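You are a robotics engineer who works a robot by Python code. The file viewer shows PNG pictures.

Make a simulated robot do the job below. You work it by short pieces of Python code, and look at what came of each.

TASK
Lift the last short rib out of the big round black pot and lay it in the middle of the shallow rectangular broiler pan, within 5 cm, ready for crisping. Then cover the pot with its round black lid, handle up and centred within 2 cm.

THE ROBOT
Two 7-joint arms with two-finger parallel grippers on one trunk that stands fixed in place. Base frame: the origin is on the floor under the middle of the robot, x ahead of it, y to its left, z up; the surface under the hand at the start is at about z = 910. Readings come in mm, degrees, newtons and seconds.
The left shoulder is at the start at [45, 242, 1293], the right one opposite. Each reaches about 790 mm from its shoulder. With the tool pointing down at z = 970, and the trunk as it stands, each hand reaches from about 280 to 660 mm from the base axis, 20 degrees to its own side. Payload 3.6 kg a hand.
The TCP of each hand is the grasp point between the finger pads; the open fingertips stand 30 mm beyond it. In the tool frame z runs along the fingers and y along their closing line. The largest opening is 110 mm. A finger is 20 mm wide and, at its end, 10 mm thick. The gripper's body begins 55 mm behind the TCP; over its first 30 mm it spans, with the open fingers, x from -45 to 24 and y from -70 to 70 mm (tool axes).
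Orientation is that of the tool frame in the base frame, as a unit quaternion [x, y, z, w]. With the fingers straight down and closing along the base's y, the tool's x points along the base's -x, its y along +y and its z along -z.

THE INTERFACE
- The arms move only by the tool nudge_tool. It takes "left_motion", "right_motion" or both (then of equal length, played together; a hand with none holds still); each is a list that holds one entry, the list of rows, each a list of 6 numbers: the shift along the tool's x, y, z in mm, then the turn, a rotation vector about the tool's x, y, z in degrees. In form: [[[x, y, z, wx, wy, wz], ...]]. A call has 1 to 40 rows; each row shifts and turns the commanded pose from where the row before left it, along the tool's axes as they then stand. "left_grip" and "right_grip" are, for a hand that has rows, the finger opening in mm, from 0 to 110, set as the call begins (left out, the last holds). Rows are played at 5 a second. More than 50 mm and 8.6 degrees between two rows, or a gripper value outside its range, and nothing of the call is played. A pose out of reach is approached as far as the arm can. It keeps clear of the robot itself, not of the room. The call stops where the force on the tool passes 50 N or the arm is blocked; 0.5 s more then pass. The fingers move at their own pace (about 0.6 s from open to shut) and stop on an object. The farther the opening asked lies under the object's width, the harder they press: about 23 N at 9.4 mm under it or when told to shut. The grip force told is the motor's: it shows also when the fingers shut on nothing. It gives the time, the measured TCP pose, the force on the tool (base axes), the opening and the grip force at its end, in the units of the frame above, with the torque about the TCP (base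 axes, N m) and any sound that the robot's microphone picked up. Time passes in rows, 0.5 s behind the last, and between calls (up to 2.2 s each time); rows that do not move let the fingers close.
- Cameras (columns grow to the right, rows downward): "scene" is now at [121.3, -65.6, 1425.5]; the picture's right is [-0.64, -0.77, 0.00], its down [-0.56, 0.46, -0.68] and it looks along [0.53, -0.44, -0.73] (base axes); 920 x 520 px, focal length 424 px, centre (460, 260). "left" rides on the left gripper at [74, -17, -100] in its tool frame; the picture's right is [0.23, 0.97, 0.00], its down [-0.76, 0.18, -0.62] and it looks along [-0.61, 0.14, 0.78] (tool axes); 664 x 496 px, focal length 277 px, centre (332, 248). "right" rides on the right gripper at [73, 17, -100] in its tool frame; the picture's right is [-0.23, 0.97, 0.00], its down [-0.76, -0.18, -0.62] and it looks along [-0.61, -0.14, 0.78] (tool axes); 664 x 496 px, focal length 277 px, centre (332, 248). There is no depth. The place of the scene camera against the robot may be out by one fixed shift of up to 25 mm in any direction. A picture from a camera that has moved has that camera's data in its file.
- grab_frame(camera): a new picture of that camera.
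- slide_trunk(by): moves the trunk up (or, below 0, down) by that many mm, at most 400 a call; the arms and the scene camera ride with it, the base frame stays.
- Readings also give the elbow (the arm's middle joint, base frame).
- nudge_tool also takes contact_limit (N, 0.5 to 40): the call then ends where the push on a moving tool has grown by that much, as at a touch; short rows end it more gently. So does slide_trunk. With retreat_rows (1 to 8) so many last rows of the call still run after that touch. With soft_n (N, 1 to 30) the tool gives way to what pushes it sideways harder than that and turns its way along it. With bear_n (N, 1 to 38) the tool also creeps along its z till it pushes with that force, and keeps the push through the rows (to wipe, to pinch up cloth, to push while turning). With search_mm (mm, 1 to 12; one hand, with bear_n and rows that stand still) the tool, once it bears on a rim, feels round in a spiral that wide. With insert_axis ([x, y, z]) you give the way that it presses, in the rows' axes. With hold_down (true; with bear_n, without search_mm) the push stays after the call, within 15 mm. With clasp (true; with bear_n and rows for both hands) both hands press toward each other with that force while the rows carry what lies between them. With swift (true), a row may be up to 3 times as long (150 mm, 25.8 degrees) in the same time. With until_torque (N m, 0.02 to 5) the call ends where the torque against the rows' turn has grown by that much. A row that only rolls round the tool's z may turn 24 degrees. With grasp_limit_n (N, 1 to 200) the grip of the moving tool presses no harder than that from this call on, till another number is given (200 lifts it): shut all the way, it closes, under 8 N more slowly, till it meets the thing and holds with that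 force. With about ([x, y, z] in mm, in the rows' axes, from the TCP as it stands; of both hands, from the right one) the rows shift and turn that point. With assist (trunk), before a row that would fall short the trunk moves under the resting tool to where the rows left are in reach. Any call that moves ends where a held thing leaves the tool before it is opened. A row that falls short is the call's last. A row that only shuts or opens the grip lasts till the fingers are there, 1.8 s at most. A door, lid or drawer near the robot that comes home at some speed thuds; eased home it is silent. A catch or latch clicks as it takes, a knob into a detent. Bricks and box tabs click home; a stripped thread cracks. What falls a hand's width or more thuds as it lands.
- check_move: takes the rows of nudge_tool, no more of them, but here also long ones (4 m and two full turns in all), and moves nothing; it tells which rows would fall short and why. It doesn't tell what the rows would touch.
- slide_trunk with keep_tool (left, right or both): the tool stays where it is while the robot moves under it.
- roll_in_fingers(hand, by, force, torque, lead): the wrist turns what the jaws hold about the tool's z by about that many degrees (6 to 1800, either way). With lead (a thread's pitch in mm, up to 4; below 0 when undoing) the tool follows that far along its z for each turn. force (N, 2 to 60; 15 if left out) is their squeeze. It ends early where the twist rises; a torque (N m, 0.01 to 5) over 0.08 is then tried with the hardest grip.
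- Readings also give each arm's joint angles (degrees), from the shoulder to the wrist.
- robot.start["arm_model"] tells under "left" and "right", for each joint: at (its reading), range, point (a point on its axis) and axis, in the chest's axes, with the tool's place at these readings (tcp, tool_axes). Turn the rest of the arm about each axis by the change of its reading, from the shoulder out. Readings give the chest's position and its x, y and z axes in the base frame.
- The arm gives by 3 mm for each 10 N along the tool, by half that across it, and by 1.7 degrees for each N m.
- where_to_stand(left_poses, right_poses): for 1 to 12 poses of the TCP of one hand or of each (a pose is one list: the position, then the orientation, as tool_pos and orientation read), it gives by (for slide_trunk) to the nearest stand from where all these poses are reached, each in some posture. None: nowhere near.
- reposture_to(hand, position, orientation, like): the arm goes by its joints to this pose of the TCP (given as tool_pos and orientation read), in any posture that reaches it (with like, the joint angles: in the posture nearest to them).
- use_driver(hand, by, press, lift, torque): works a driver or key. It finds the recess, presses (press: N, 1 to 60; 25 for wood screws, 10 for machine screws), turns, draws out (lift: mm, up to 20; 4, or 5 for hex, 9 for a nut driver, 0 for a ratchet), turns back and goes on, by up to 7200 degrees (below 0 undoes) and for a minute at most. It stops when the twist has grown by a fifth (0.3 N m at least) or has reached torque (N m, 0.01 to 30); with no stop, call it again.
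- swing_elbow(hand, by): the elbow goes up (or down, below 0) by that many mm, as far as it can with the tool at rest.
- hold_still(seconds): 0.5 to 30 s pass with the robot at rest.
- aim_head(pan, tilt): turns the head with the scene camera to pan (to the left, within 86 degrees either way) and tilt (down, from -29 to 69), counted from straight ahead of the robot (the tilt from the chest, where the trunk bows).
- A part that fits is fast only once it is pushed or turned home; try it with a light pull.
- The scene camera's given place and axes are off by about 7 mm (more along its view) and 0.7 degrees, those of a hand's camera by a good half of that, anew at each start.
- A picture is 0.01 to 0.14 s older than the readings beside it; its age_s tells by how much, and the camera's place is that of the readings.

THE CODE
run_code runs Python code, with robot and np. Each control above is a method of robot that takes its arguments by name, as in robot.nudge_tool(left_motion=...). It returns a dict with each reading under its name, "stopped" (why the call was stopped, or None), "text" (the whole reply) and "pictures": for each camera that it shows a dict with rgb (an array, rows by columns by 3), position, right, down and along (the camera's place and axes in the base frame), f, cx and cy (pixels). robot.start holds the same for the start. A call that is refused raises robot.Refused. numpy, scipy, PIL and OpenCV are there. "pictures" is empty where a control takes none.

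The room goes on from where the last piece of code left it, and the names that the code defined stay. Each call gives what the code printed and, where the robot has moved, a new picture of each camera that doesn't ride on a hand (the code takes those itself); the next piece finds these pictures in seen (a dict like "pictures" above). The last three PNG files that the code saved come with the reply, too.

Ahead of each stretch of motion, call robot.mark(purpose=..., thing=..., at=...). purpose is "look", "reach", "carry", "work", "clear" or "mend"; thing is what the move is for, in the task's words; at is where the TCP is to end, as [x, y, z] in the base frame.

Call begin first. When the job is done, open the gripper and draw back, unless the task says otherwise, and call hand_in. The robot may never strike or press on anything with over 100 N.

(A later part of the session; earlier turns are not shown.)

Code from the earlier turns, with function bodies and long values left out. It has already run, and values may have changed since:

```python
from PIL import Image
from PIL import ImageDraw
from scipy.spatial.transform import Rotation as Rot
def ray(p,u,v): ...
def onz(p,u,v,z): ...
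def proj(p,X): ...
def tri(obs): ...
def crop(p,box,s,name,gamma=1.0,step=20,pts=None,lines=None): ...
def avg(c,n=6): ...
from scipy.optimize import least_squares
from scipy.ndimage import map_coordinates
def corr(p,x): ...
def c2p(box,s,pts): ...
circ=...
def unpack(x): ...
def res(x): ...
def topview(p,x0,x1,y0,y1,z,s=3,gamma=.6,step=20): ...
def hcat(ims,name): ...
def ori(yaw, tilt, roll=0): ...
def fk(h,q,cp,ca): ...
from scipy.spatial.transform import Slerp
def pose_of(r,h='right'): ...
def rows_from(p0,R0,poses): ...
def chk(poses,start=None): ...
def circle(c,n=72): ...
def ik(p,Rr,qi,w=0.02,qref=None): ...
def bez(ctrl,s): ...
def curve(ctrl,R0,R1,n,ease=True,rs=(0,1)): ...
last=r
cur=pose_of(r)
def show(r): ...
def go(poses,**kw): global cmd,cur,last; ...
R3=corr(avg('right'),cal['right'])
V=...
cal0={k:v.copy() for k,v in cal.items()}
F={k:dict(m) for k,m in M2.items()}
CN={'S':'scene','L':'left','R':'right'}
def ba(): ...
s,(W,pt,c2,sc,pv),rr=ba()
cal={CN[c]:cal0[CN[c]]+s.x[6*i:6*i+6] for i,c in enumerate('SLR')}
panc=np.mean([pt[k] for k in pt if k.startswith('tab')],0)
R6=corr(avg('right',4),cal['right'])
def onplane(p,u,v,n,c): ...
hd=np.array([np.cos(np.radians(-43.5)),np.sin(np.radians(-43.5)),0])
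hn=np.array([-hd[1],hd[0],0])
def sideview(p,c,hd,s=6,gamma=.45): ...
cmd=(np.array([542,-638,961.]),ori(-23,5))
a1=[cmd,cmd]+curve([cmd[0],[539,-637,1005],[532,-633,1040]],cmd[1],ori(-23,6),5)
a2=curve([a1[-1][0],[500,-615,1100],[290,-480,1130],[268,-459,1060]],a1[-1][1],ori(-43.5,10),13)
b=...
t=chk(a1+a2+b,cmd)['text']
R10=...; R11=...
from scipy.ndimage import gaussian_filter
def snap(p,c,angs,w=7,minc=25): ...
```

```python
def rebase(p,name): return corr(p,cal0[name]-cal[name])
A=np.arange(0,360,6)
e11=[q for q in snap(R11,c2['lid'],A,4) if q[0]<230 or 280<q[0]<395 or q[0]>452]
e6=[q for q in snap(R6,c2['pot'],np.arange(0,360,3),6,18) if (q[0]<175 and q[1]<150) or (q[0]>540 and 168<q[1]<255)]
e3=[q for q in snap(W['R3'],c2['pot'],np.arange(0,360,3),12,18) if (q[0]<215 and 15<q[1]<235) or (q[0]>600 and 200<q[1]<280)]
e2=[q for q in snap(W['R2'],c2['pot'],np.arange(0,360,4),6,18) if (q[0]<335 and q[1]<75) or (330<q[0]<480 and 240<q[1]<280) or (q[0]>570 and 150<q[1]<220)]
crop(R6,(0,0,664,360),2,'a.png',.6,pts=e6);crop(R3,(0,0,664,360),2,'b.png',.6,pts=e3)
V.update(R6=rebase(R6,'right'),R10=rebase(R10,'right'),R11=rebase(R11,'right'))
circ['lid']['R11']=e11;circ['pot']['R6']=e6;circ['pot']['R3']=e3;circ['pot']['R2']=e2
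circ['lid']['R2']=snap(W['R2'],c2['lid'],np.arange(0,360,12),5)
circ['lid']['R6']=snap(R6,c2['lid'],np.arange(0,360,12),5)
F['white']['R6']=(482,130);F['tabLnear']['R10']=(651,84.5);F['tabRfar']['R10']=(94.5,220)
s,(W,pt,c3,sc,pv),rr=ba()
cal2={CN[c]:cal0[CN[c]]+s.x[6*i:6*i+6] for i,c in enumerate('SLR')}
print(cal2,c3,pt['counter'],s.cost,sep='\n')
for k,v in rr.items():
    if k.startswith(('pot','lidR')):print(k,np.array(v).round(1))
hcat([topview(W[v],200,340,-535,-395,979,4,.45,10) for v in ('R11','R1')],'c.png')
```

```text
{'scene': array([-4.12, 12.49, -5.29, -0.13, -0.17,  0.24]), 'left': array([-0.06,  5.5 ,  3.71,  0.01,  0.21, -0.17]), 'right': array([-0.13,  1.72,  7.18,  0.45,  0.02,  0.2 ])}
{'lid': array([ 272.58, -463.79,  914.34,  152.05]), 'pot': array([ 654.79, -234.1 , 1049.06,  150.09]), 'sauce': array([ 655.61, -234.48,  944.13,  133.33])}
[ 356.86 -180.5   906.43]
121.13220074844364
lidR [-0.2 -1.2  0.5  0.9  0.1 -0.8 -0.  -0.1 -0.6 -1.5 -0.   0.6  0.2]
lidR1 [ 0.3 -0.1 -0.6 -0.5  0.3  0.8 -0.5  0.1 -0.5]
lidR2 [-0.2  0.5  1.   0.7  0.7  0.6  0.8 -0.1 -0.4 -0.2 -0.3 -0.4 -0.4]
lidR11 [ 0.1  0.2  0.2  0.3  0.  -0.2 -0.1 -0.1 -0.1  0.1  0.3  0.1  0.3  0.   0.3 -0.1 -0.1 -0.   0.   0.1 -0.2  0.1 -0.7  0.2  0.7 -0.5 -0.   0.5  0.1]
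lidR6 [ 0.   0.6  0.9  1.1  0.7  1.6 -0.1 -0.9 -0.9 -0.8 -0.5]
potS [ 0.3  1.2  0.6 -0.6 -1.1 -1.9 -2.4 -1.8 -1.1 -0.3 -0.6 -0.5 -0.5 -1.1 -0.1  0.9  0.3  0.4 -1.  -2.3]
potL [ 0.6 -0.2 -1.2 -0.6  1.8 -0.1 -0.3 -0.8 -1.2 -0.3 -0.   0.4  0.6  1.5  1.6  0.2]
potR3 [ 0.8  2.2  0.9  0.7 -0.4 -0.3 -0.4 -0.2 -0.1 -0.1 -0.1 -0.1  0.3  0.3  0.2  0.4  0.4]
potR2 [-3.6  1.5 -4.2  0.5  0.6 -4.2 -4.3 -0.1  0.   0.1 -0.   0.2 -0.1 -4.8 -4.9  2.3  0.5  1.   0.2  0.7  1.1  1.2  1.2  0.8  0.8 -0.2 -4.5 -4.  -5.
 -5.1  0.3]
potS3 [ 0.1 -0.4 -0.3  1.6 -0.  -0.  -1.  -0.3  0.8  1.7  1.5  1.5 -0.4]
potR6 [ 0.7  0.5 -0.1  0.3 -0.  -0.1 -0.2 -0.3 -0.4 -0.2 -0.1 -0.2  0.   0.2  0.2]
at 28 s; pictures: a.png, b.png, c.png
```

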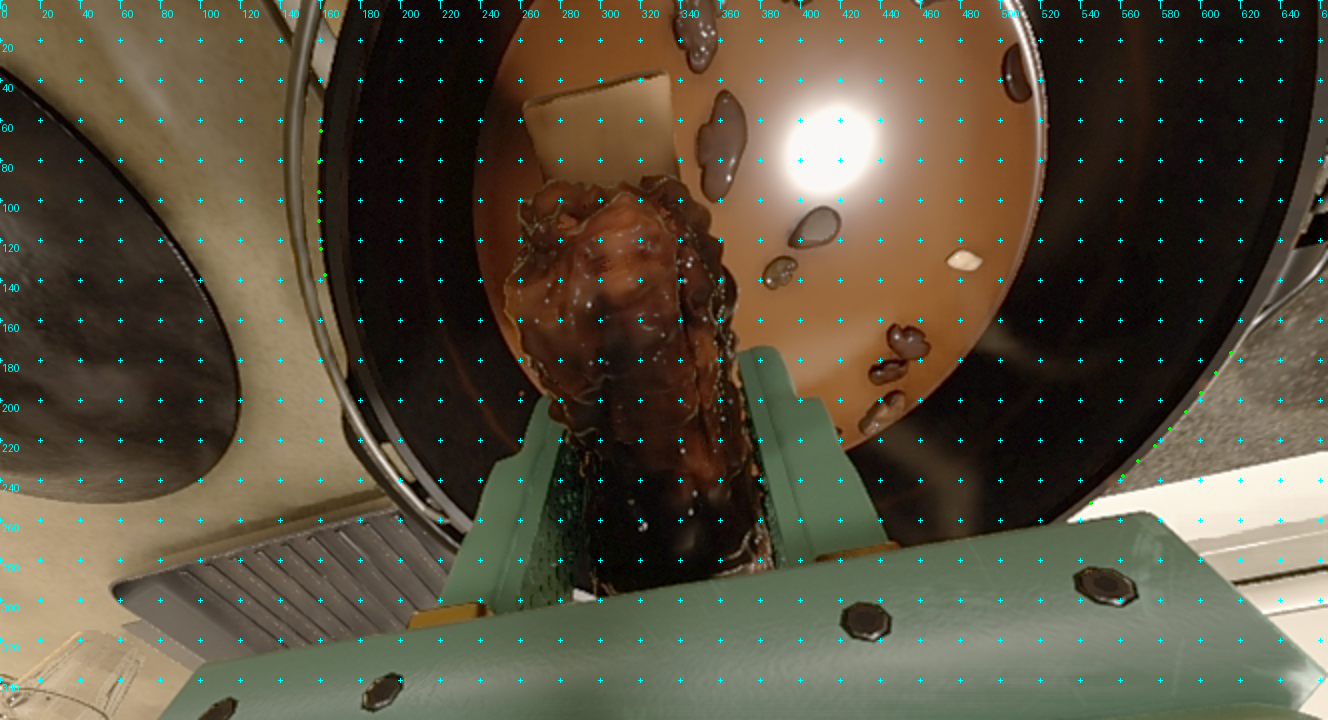

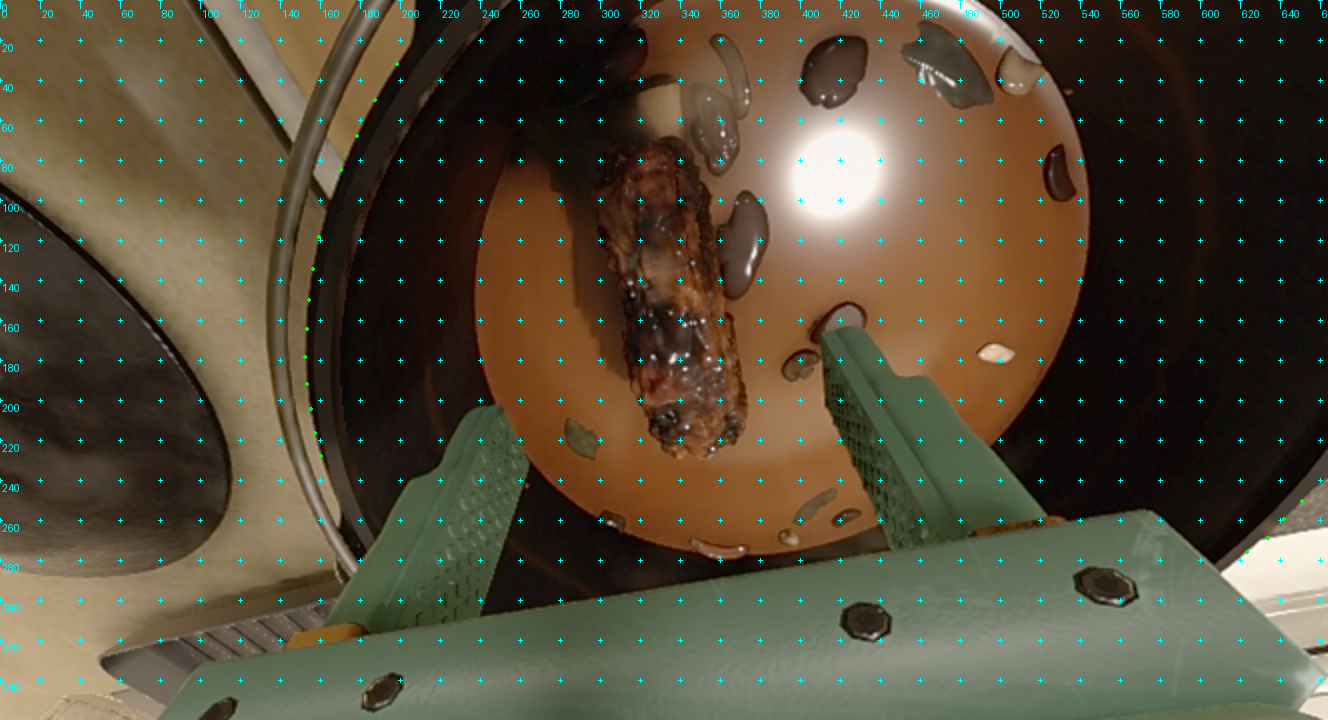

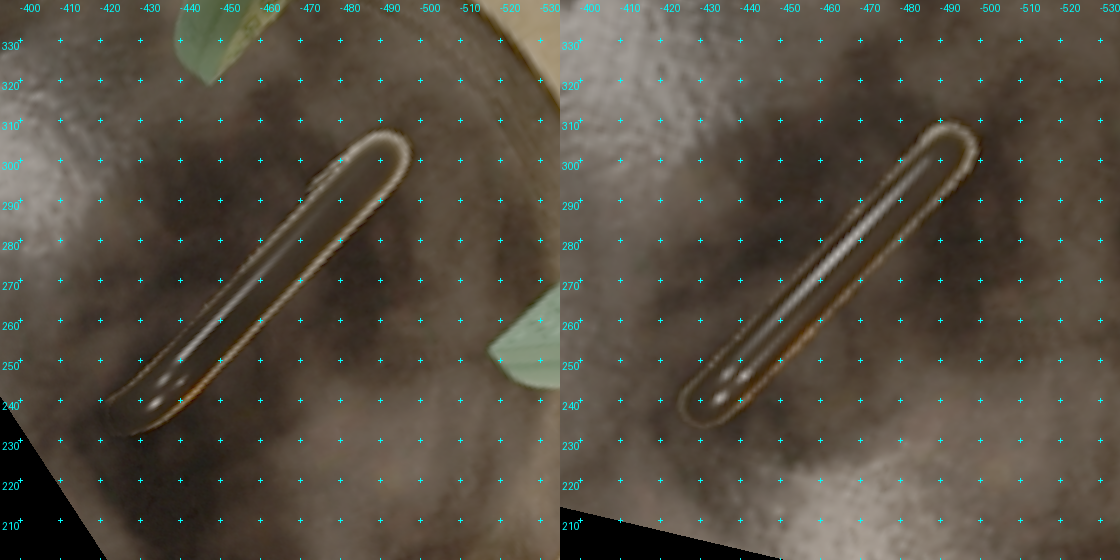

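```python
cal=cal2
robot.mark(purpose='reach',thing='round black lid',at=[271,-462.5,987])
d=curve([cmd[0],[271,-462.7,987]],cmd[1],ori(-43.3,10),6)
t=chk(d,cmd)['text'];print(t)
r=go(d,right_grip=40,grasp_limit_n=200)
R12=corr(avg('right',4),cal['right']);T12=cur
hb=np.array([272,-463,980])
crop(R12,(0,0,664,360),2,'a.png',.5,pts=proj(R12,np.vstack([circle(c3['lid']),[hb+hd*k for k in(-45,0,45)]])))
```

```text
every row is in reach
stopped None
time_s: 29.3
right_tool_pos: [270.6, -462.5, 986.2]
right_orientation: [0.369, 0.925, -0.033, 0.082]
right_ft_force: [1.3, 0.1, 0.4]
right_ft_torque: [-0.03, 0.02, -0.01]
right_opening: 40.2
right_grip_force: 0.0
right_joint angles: [101.1, 113.9, -93.7, 139.7, 111.5, -104.3, 102.5]
right_elbow: [-23.0, -539.5, 1179.4]
right joints allow a turn about the tool's z of: [70.0, -300.0]
chest position: [54.0, 0.6, 1184.9]
at 29 s; pictures: scene, a.png
```

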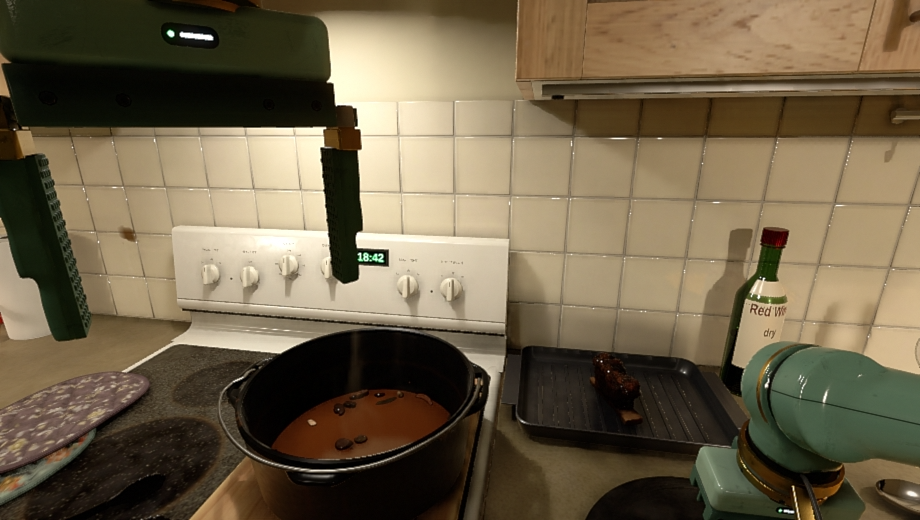

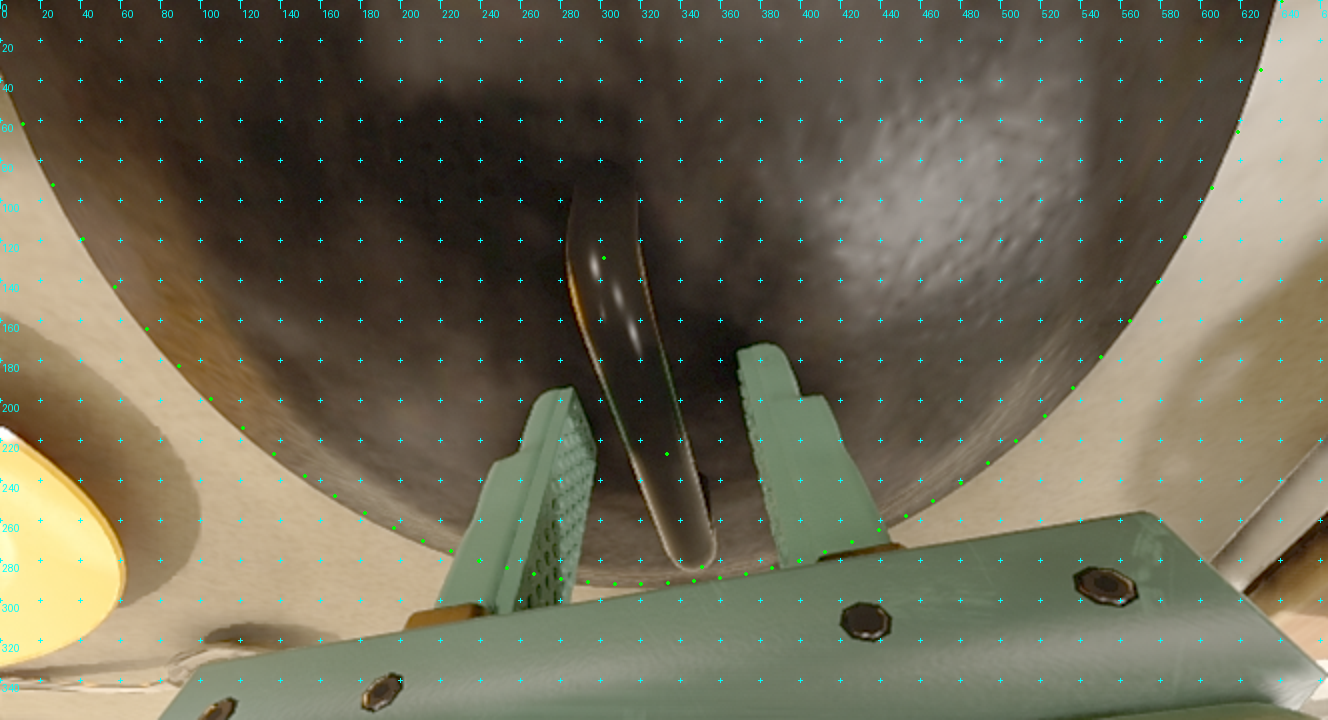

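```python
def carry(p0,yaw=-20):
    return curve([p0,[275,-462,1150],[300,-450,1175],[450,-360,1175],[654,-234,1160]],ori(-43.3,10),ori(yaw,10),26)
lift=curve([cmd[0],[271,-462.7,1015]],cmd[1],cmd[1],5)
t=chk(lift+carry(lift[-1][0])+[([654,-234,1115],ori(-20,10))],cmd)['text'];print(t)
if t.startswith('every'):
    robot.mark(purpose='reach',thing='round black lid',at=[271,-462.5,987])
    r=go([cmd],right_grip=0)
    R13=corr(avg('right',4),cal['right']);T13=cur
    robot.mark(purpose='carry',thing='round black lid',at=[654,-234,1122])
    r=go(lift+[lift[-1]]*2)
    R14=corr(avg('right',4),cal['right']);T14=cur
    lid_t=T13[1].inv().apply(np.vstack([circle(c3['lid']),[hb+hd*k for k in(-45,0,45)]])-T13[0])
    crop(R13,(0,0,664,360),2,'a.png',.5,pts=proj(R13,T13[0]+T13[1].apply(lid_t)))
    crop(R14,(0,0,664,360),2,'b.png',.5,pts=proj(R14,T14[0]+T14[1].apply(lid_t)))
```

```text
right hand would fall short: row 27, 28, 29, 30 (row 27: joint 2 at its end (1 is at the shoulder); short by 17.0 mm and 1.0 degrees; another posture of the arm reaches the last pose; with assist the robot looks for a place from which the rows are in reach)
at 29 s; pictures: scene
```

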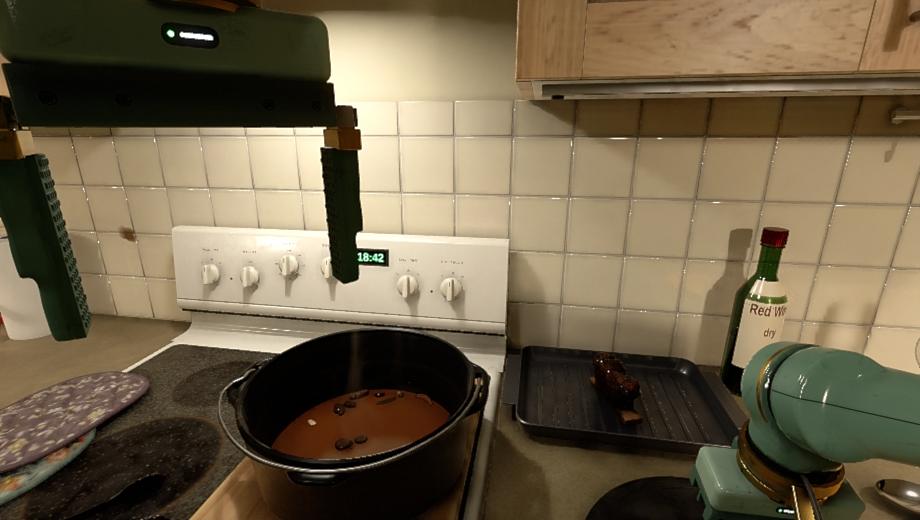

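```python
def clear(ps):
    m=1e9;m2=1e9
    for p,_ in ps:
        m=min(m,max(np.linalg.norm(p[:2]-c3['pot'][:2])-152-178,p[2]-81-1058))
        m2=min(m2,max(np.linalg.norm(p[:2]-[542,-638])-152-80,p[2]-81-980))
    return round(m),round(m2)
cands={}
p0=lift[-1][0]
for nm,mids in {'A':[[300,-460,1080],[360,-440,1175],[450,-370,1175]],'B':[[350,-470,1050],[370,-450,1180],[450,-380,1175]],'C':[[370,-490,1045],[390,-490,1180],[460,-390,1175]],'D':[[400,-510,1045],[400,-510,1170],[460,-410,1185]]}.items():
    for yaw in (-43.3,-20,0):
        ps=curve([p0]+mids+[[654,-234,1160]],ori(-43.3,10),ori(yaw,10),26);cands[nm,yaw]=ps
        print(nm,yaw,clear(ps),chk(lift+ps+[([654,-234,1115],ori(yaw,10))],cmd)['text'][:120])
```

```text
A -43.3 (8, 54) every row is in reach
A -20 (8, 54) every row is in reach
A 0 (8, 54) every row is in reach
B -43.3 (2, 34) every row is in reach
B -20 (2, 34) every row is in reach
B 0 (2, 34) every row is in reach
C -43.3 (-2, 23) every row is in reach
C -20 (-2, 23) every row is in reach
C 0 (-2, 23) every row is in reach
D -43.3 (-5, 10) every row is in reach
D -20 (-5, 10) every row is in reach
D 0 (-5, 10) every row is in reach
at 29 s; pictures: scene
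```

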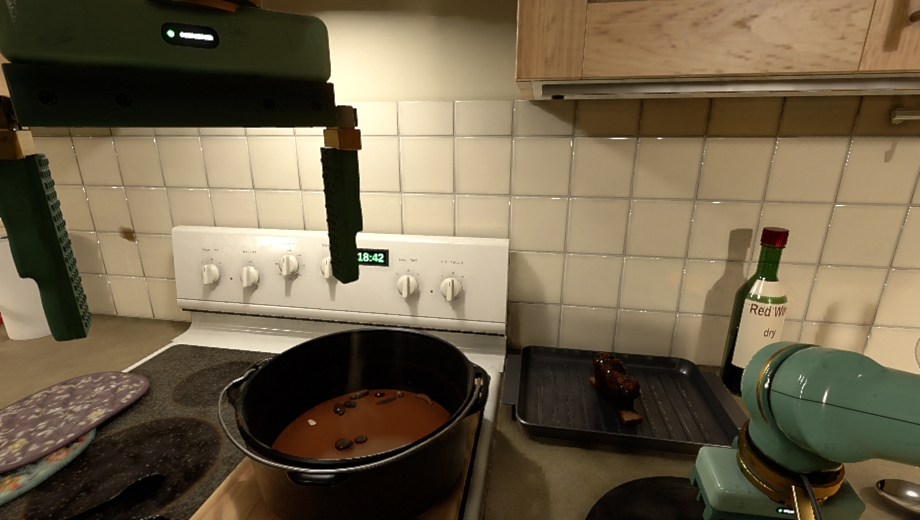

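```python
from scipy.interpolate import PchipInterpolator
def spline(wp,R0,R1,n):
    wp=np.array(wp,float);d=np.r_[0,np.cumsum(np.linalg.norm(np.diff(wp,axis=0),axis=1))];f=PchipInterpolator(d/d[-1],wp)
    sl=Slerp([0,1],Rot.concatenate([R0,R1]));t=np.arange(1,n+1)/n;u=np.clip(t*t*(3-2*t),0,1)
    return [(f(x),sl(x)) for x in u]
def carry(p0,R0,yaw=-25): return spline([p0,[318,-484,1075],[358,-474,1148],[410,-410,1177],[520,-315,1177],[654,-234,1162]],R0,ori(yaw,10),28)
ps=carry(*lift[-1]);t=chk(lift+ps+[([654,-234,1115],ps[-1][1])],cmd)['text'];print(clear(ps),t)
if t.startswith('every'):
    robot.mark(purpose='reach',thing='round black lid',at=[271,-462.5,987])
    r=go([cmd],right_grip=0)
    R13=corr(avg('right',4),cal['right']);T13=cur
    robot.mark(purpose='carry',thing='round black lid',at=[654,-234,1122])
    r=go(lift+[lift[-1]]*2)
    R14=corr(avg('right',4),cal['right']);T14=cur
    lid_t=T13[1].inv().apply(np.vstack([circle(c3['lid']),[hb+hd*k for k in(-45,0,45)]])-T13[0])
    crop(R13,(0,0,664,360),2,'a.png',.5,pts=proj(R13,T13[0]+T13[1].apply(lid_t)))
    crop(R14,(0,0,664,360),2,'b.png',.5,pts=proj(R14,T14[0]+T14[1].apply(lid_t)))
```

```text
(23, 37) every row is in reach
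stopped None
time_s: 29.8
right_tool_pos: [270.1, -462.5, 985.7]
right_orientation: [0.371, 0.924, -0.033, 0.083]
right_ft_force: [-0.7, -0.2, 0.7]
right_mean force: [-0.08, -0.31, -0.02]
right_ft_torque: [0.01, -0.02, -0.06]
right_opening: 12.5
right_grip_force: 23.0
right_joint angles: [101.1, 113.9, -93.8, 139.8, 111.3, -104.2, 102.5]
right_elbow: [-23.0, -539.5, 1179.4]
right joints allow a turn about the tool's z of: [70.0, -300.0]
chest position: [53.9, 0.5, 1184.9]
stopped None
time_s: 31.3
right_tool_pos: [271.0, -464.2, 1010.5]
right_orientation: [0.366, 0.927, -0.031, 0.079]
right_ft_force: [-2.2, 2.0, -17.5]
right_mean force: [-1.51, 0.53, -18.32]
right_ft_torque: [0.01, 0.01, 0.0]
right_opening: 13.1
right_grip_force: 23.2
right_joint angles: [99.7, 113.7, -87.1, 139.4, 118.2, -108.6, 103.5]
right_elbow: [-24.6, -537.3, 1180.8]
right joints allow a turn about the tool's z of: [70.0, -310.0]
chest position: [55.4, -1.2, 1185.1]
at 31 s; pictures: scene, a.png, b.png
```

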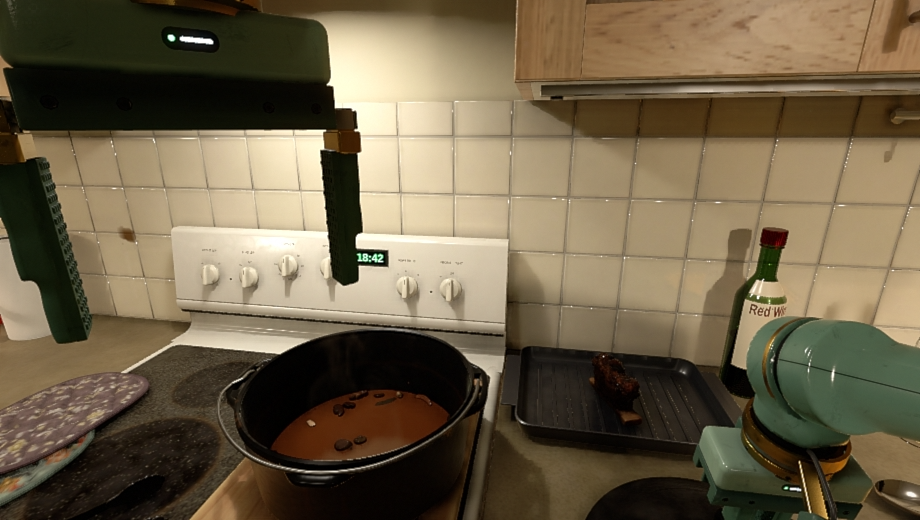

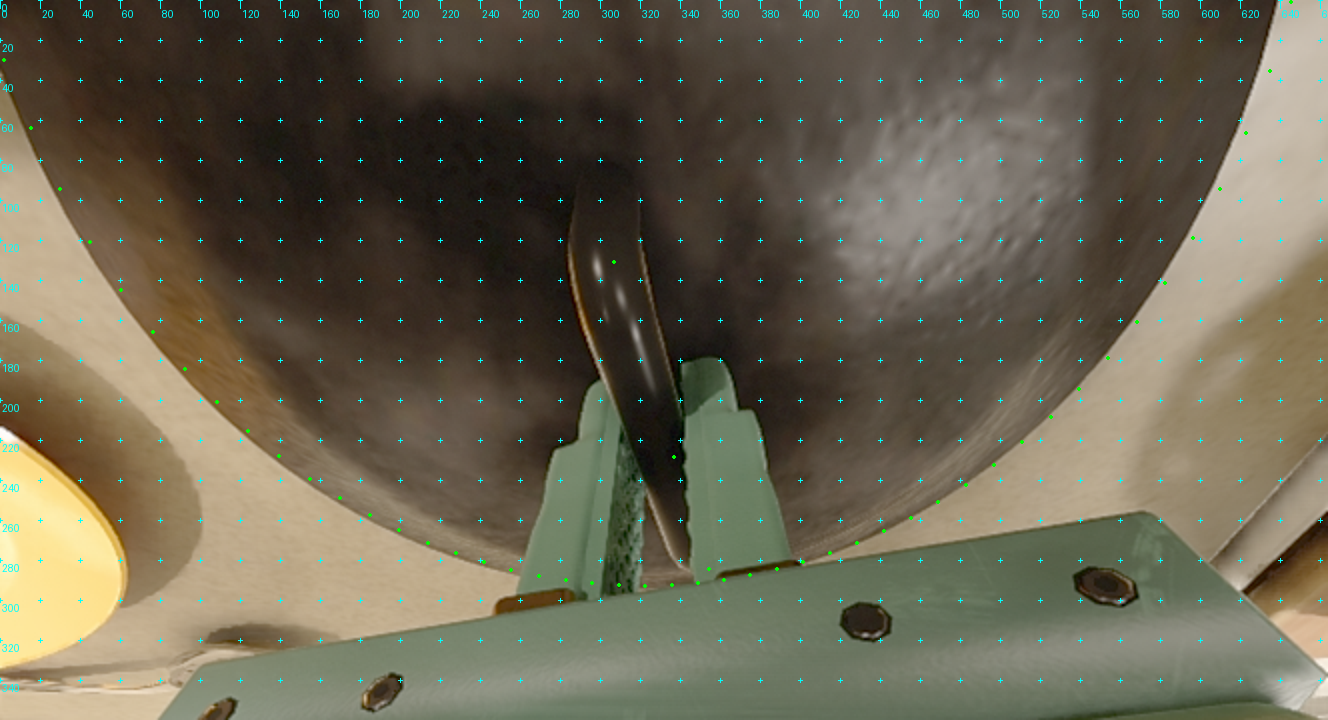

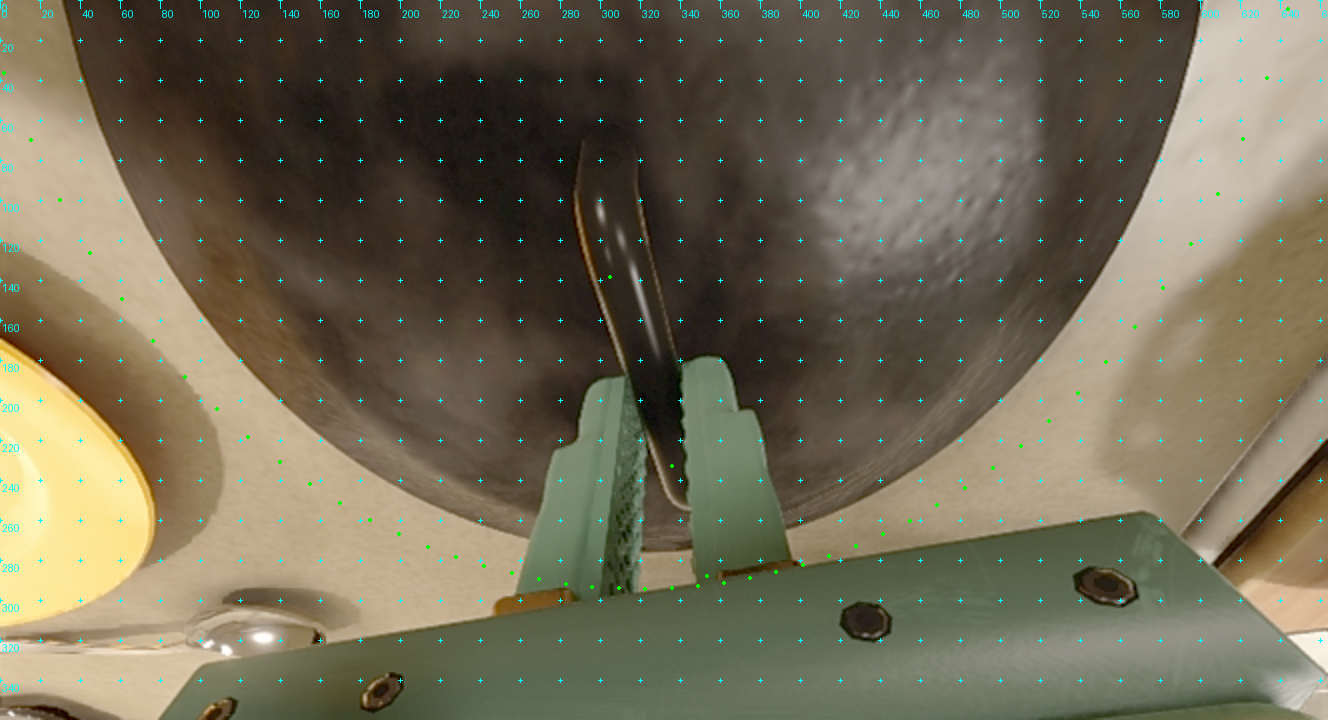

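```python
crop(R14,(0,0,664,360),2,'b.png',.5,pts=proj(R14,np.vstack([circle(c3['lid']),[hb+hd*k for k in(-45,0,45)]])))
def fitlid(p,c0,w=8,free='xyz'):
    e=[q for q in snap(p,np.array(c0),np.arange(0,360,4),w) if q[0]<250 or q[0]>405]
    f=lambda x:[np.linalg.norm(onz(p,u,v,x[2])[:2]-x[:2])-c0[3] for u,v in e]
    s=least_squares(f,c0[:3],loss='soft_l1');return s.x,len(e),np.abs(s.fun).mean()
for p in (R12,R13,R14):print(fitlid(p,c3['lid']))
S14=corr(avg('scene',4),cal['scene']);L14=corr(avg('left',4),cal['left'])
crop(L14,(0,0,220,120),5,'a.png',.6,pts=proj(L14,circle(c3['lid'])))
print(last['text'])
```

```text
(array([ 273.63, -466.33,  915.23]), 37, np.float64(0.3129994481150174))
(array([ 271.96, -466.77,  914.56]), 42, np.float64(0.1683251160300147))
(array([ 271.93, -465.6 ,  915.29]), 42, np.float64(0.11937107524729215))
time_s: 31.3
left_tool_pos: [403.7, -80.1, 1313.7]
left_orientation: [-0.001, 1.0, 0.001, -0.001]
left_ft_force: [0.2, -0.3, 0.9]
left_mean force: [0.04, -0.04, 0.0]
left_ft_torque: [0.02, 0.02, -0.02]
left_opening: 110.2
left_grip_force: 0.0
left_joint angles: [148.1, -9.4, -99.8, 53.7, -88.5, 132.5, -163.0]
left_elbow: [271.9, 164.7, 1409.5]
right_tool_pos: [271.0, -464.2, 1010.5]
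right_orientation: [0.366, 0.927, -0.031, 0.079]
right_ft_force: [-2.2, 2.0, -17.5]
right_mean force: [-1.51, 0.53, -18.32]
right_ft_torque: [0.01, 0.01, 0.0]
right_opening: 13.1
right_grip_force: 23.2
right_joint angles: [99.7, 113.7, -87.1, 139.4, 118.2, -108.6, 103.5]
right_elbow: [-24.6, -537.3, 1180.8]
right joints allow a turn about the tool's z of: [70.0, -310.0]
trunk travel left (down, up): [-297.0, 466.0]
chest position: [55.4, -1.2, 1185.1]
chest axes: [[0.9887, 0.0001, -0.1501], [0.0001, 1.0, 0.0014], [0.1501, -0.0014, 0.9887]]
head pan, tilt: [-35.0, 17.0]
at 31 s; pictures: b.png, a.png
```

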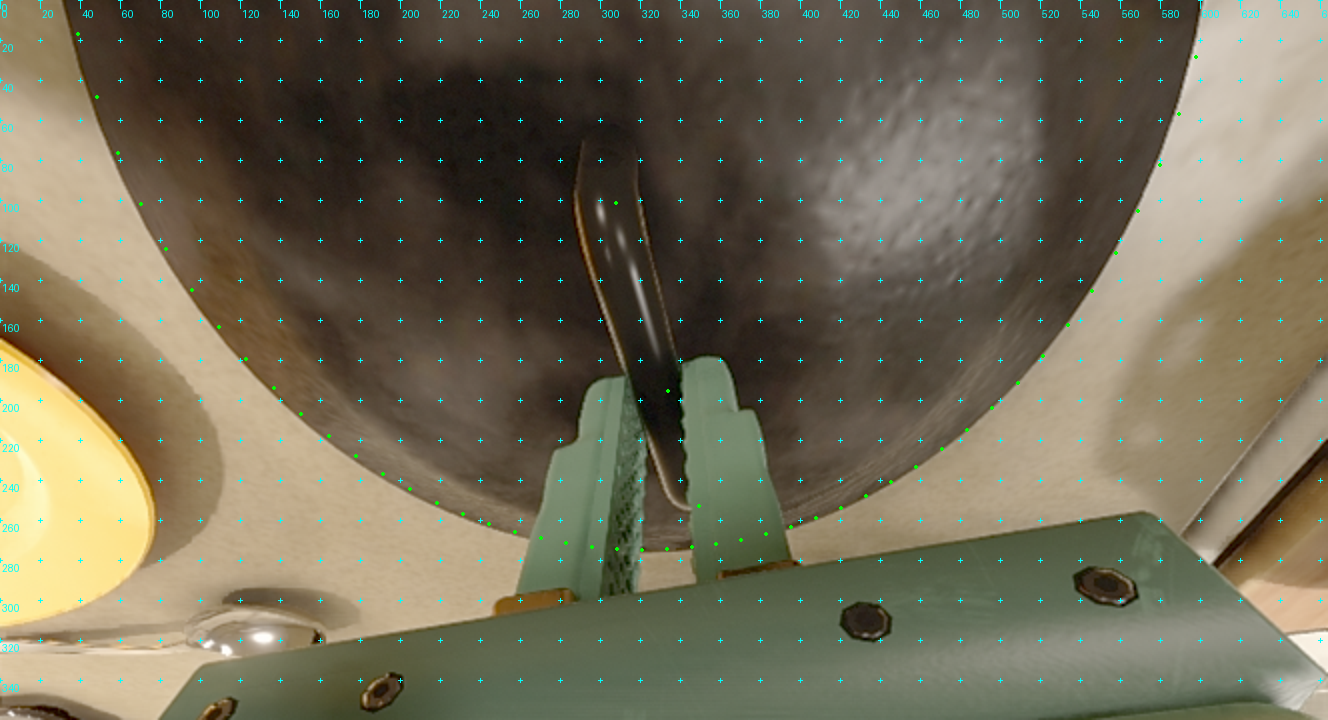

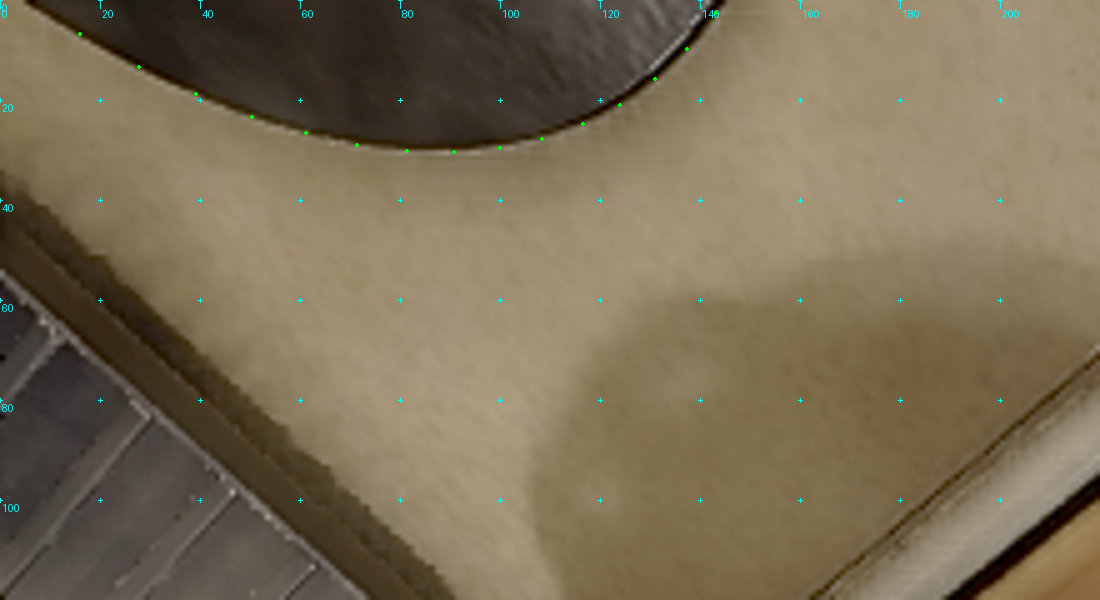

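```python
def side(az,th): return ori(az-90,0)*Rot.from_euler('x',-th,degrees=True)
print(side(46.7,65).as_matrix())
print('leg base far',tri([(W['S1'],653,223.5),(W['R2'],37,125.5),(W['S'],606.5,265.5)]))
for v,uv,k in (('S1',(653,223.5),44),('S1',(671.7,276.5),-44),('S',(617.5,315),-44)):
    print(v,onplane(W[v],*uv,hd,hb@hd+k))
crop(W['R2'],(0,90,80,160),10,'a.png',.45,10)
hb=np.array([271.7,-464,980])
def regrasp(th,n=14):
    R1=side(46.7,th);sl=Slerp([0,1],Rot.concatenate([cmd[1],R1]));o=[]
    b0=cmd[1].inv().apply(hb-cmd[0])
    for t in np.arange(1,n+1)/n:
        u=min(1,t*t*(3-2*t));Rr=sl(u);b=b0+(np.array([0,0,46])-b0)*min(1,3*t)
        o.append((hb-Rr.apply(b),Rr))
    return o
for th in (60,65):
  for az in (46.7,30,15,0):
    g=regrasp(th,10);R1=g[-1][1]
    ins=[(hb-R1.apply([0,0,13]),R1)]
    cs=spline([hb,hb+[0,0,40],[305,-470,1100],[350,-460,1150],[410,-410,1175],[520,-315,1175],[654,-234,1160]],R1,side(az,th),20)
    cs+=[(np.array([654,-234,1112]),cs[-1][1])]
    cs=[(p-Rr.apply([0,0,13]),Rr) for p,Rr in cs]
    cs+=[(cs[-1][0]-cs[-1][1].apply([0,0,70]),cs[-1][1])]
    print(th,az,chk(g+ins+cs,cmd)['text'])
```

```text
[[-0.73  0.29  0.62]
 [ 0.69  0.31  0.66]
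 [-0.    0.91 -0.42]]
leg base far (array([ 305.4, -496. ,  946.9]), [0.7, 0.6, 0.6])
S1 [ 303.78 -493.43  949.42]
S1 [ 240.14 -432.65  949.11]
S [ 239.87 -432.94  947.57]
60 46.7 every row is in reach
60 30 every row is in reach
60 15 every row is in reach
60 0 every row is in reach
65 46.7 every row is in reach
65 30 every row is in reach
65 15 every row is in reach
65 0 every row is in reach
at 31 s; pictures: scene, a.png
```

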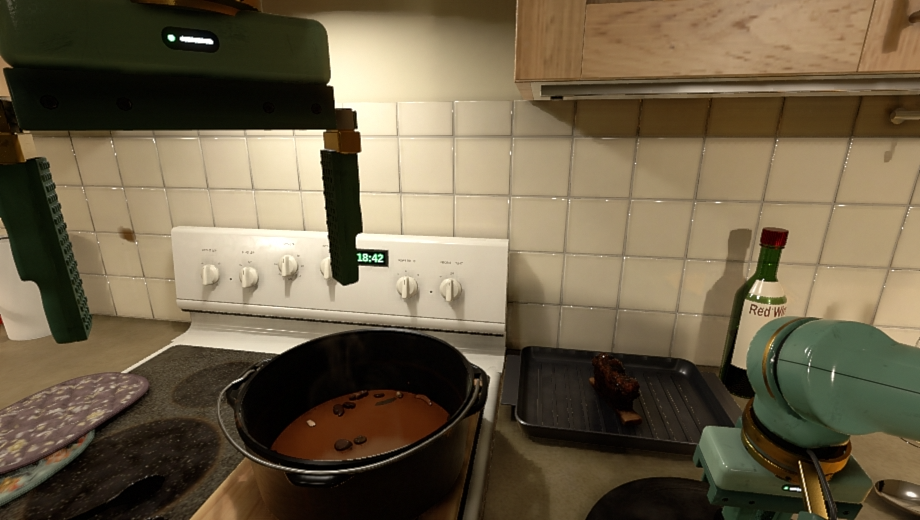

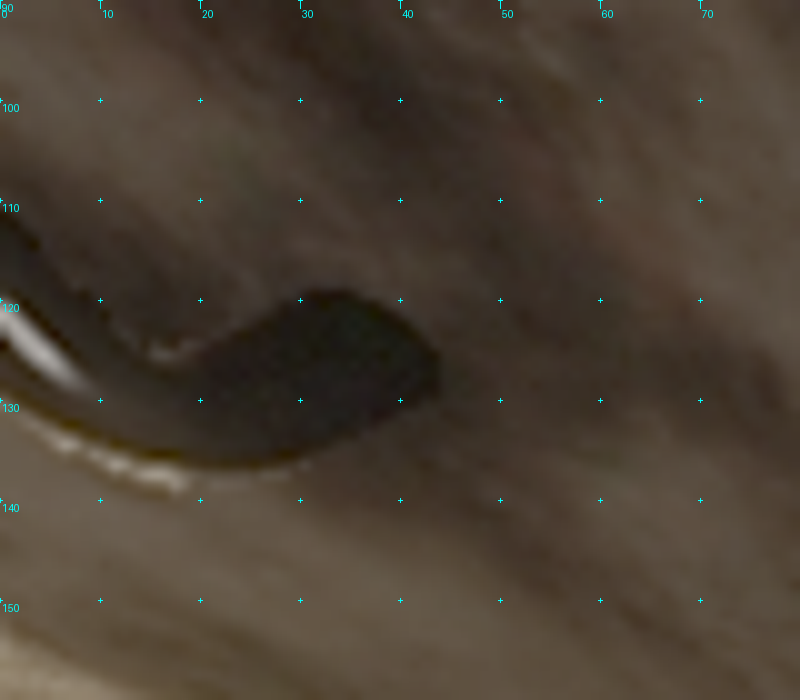

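```python
g=regrasp(65,14)
robot.mark(purpose='mend',thing='round black lid',at=[float(v) for v in (hb-g[-1][1].apply([0,0,14])).round()])
r=go([cmd]+g,right_grip=23)
R15=corr(avg('right',6),cal['right']);T15=cur
crop(R15,(0,0,664,360),2,'a.png',.5,pts=proj(R15,np.vstack([circle(c3['lid']),[hb+hd*k for k in(-45,0,45)]])))
crop(R15,(240,40,440,280),5,'b.png',.5,10,pts=proj(R15,[hb+hd*k for k in range(-40,41,10)]))
print(T15[1].inv().apply(hb-T15[0]))
```

```text
stopped None
time_s: 35.6
right_tool_pos: [241.6, -494.4, 1000.0]
right_orientation: [0.312, 0.784, 0.499, 0.199]
right_ft_force: [-0.1, 0.3, -0.6]
right_ft_torque: [-0.01, 0.02, -0.08]
right_opening: 22.7
right_grip_force: 0.0
right_joint angles: [130.4, 141.7, -111.3, 109.5, 158.8, -96.4, 42.4]
right_elbow: [-112.1, -457.3, 1051.8]
right joints allow a turn about the tool's z of: [140.0, -230.0]
chest position: [54.4, 0.4, 1185.7]
[-0.95 -0.02 47.22]
at 36 s; pictures: scene, a.png, b.png
```

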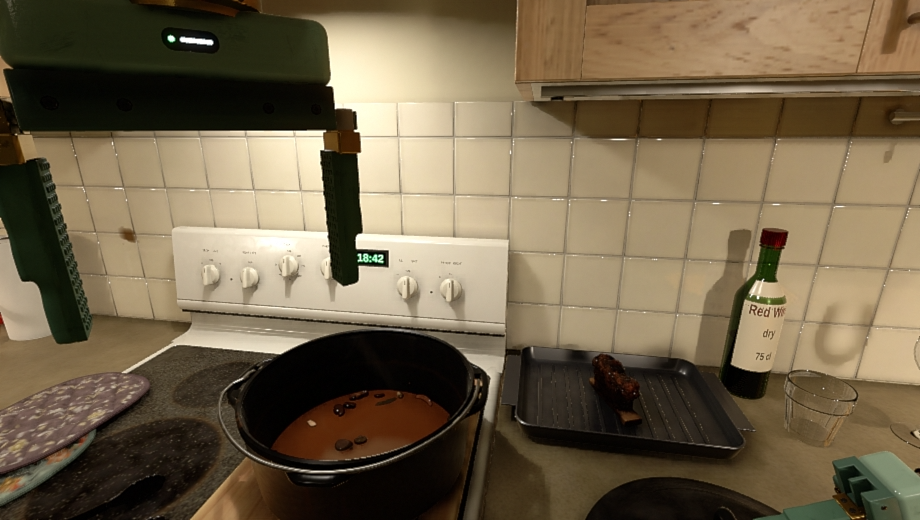

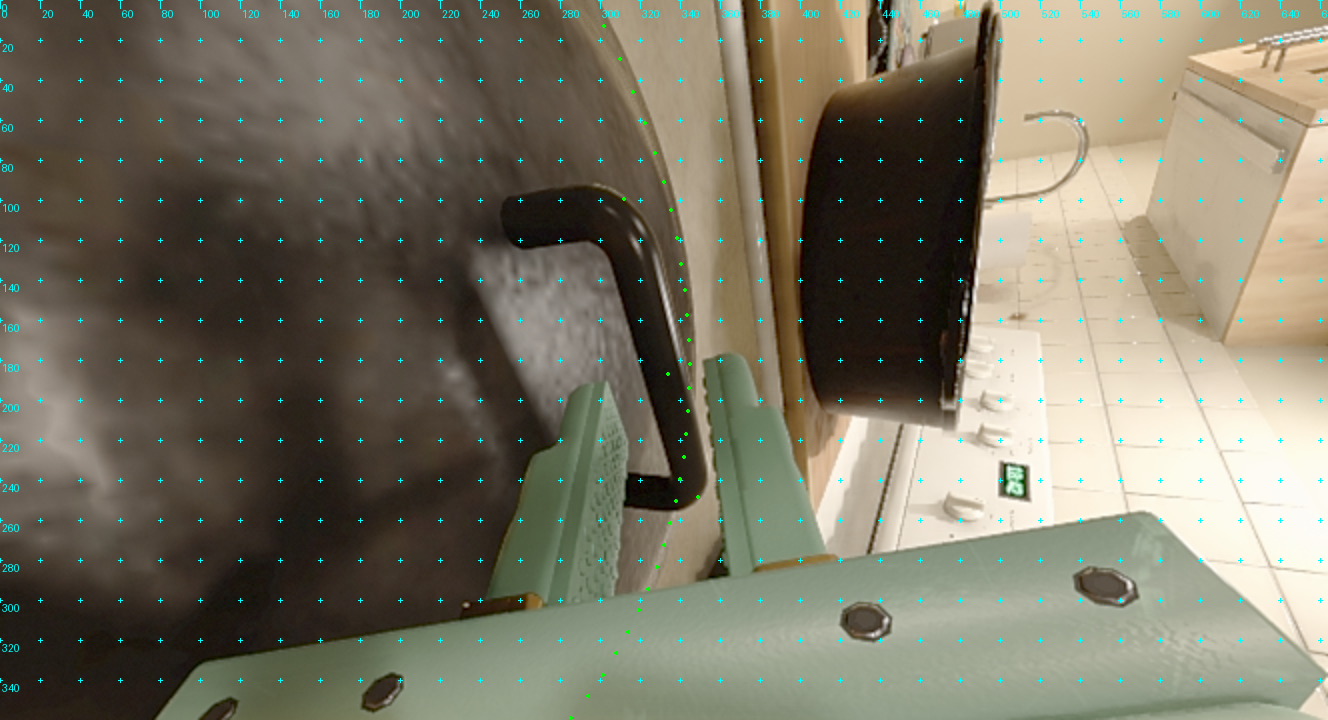

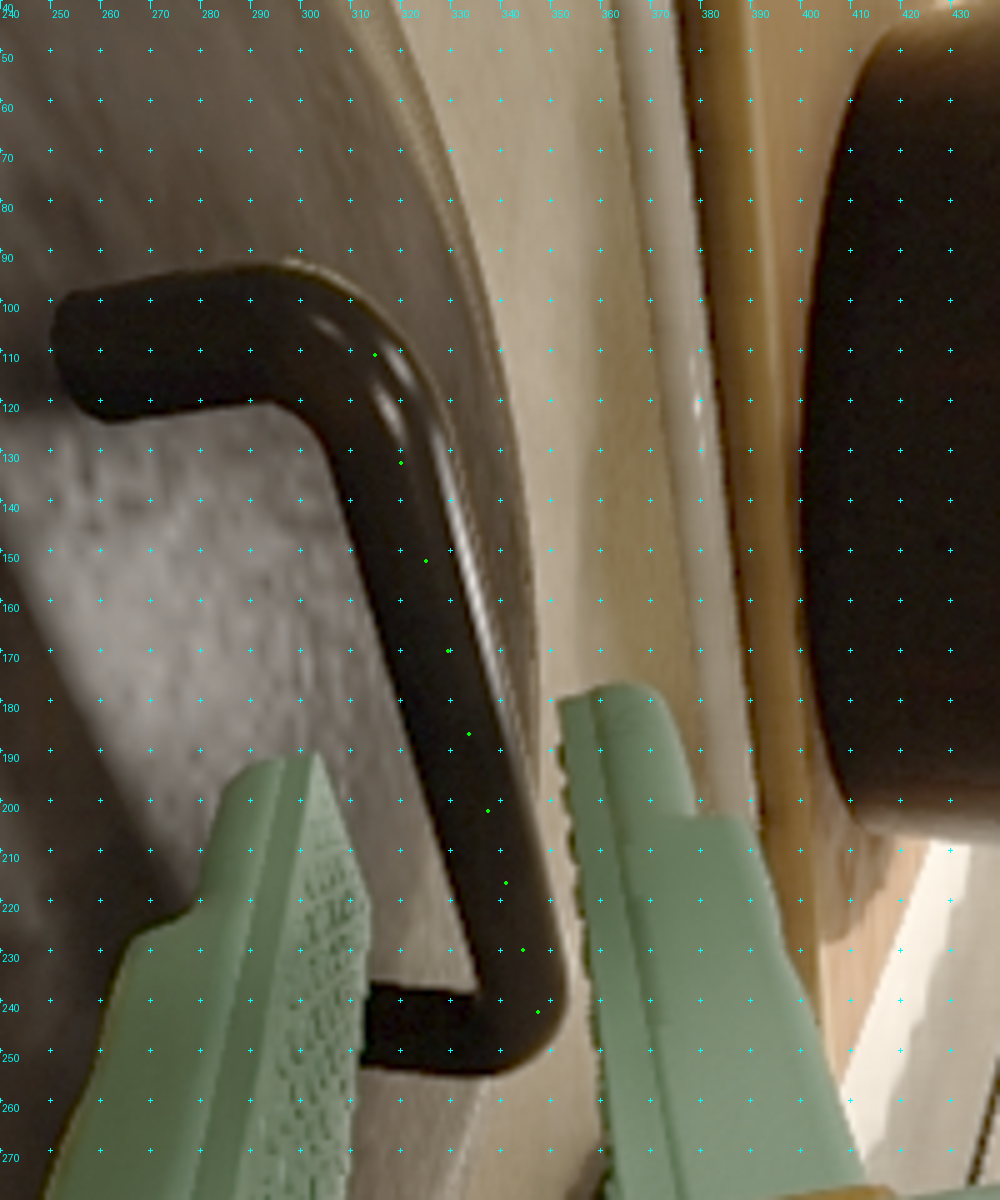

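```python
sideview(R15,hb,hd,gamma=.7).save('a.png')
l1=onplane(R15,275,108.5,hn,hb@hn);l2=onplane(R15,322,245.5,hn,hb@hn);off=((l1+l2)/2-hb)@hd;print(l1,l2,off)
R1=cmd[1];hb=hb+hd*np.clip(off,-3,3)*.7+[0,0,-.5]
tg=hb-R1.apply([0,0,12.5])
robot.mark(purpose='mend',thing='round black lid',at=[float(v) for v in tg.round()])
r=go(curve([cmd[0],tg],R1,R1,7,ease=False),contact_limit=5)
R16=corr(avg('right',6),cal['right']);T16=cur
crop(R16,(0,0,664,360),2,'b.png',.5,pts=proj(R16,np.vstack([circle(c3['lid']),[hb+hd*k for k in(-45,0,45)]])))
print(T16[1].inv().apply(hb-T16[0]))
def carry2(b0,az,n=28):
    cs=spline([b0,[305,-474,1085],[348,-462,1148],[410,-410,1175],[520,-315,1175],[654,-234,1158]],R1,side(az,65),n)
    return [(p-Rr.apply([0,0,12.5]),Rr) for p,Rr in cs]
lift=curve([cmd[0],cmd[0]+[0,0,22]],R1,R1,5)
for az in (46.7,30,15,0):
    cs=carry2(hb+[0,0,22],az);e=(cs[-1][0]-[0,0,45],cs[-1][1])
    print(az,chk(lift+cs+[e,(e[0]-e[1].apply([0,0,80]),e[1])],cmd)['text'])
```

```text
[ 239.84 -433.77  957.76] [ 304.44 -495.07  959.4 ] 0.6067263813857202
stopped None
time_s: 37.5
right_tool_pos: [264.0, -472.4, 984.3]
right_orientation: [0.312, 0.784, 0.498, 0.199]
right_ft_force: [-0.5, 0.0, 0.2]
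right_ft_torque: [-0.03, -0.02, -0.01]
right_opening: 22.7
right_grip_force: 0.1
right_joint angles: [134.5, 142.0, -116.6, 112.9, 152.2, -91.4, 43.0]
right_elbow: [-103.4, -456.4, 1035.7]
right joints allow a turn about the tool's z of: [150.0, -220.0]
chest position: [54.7, -0.9, 1186.8]
[-0.23  0.49 12.35]
46.7 every row is in reach
30 every row is in reach
15 every row is in reach
0 every row is in reach
at 38 s; pictures: scene, a.png, b.png
```

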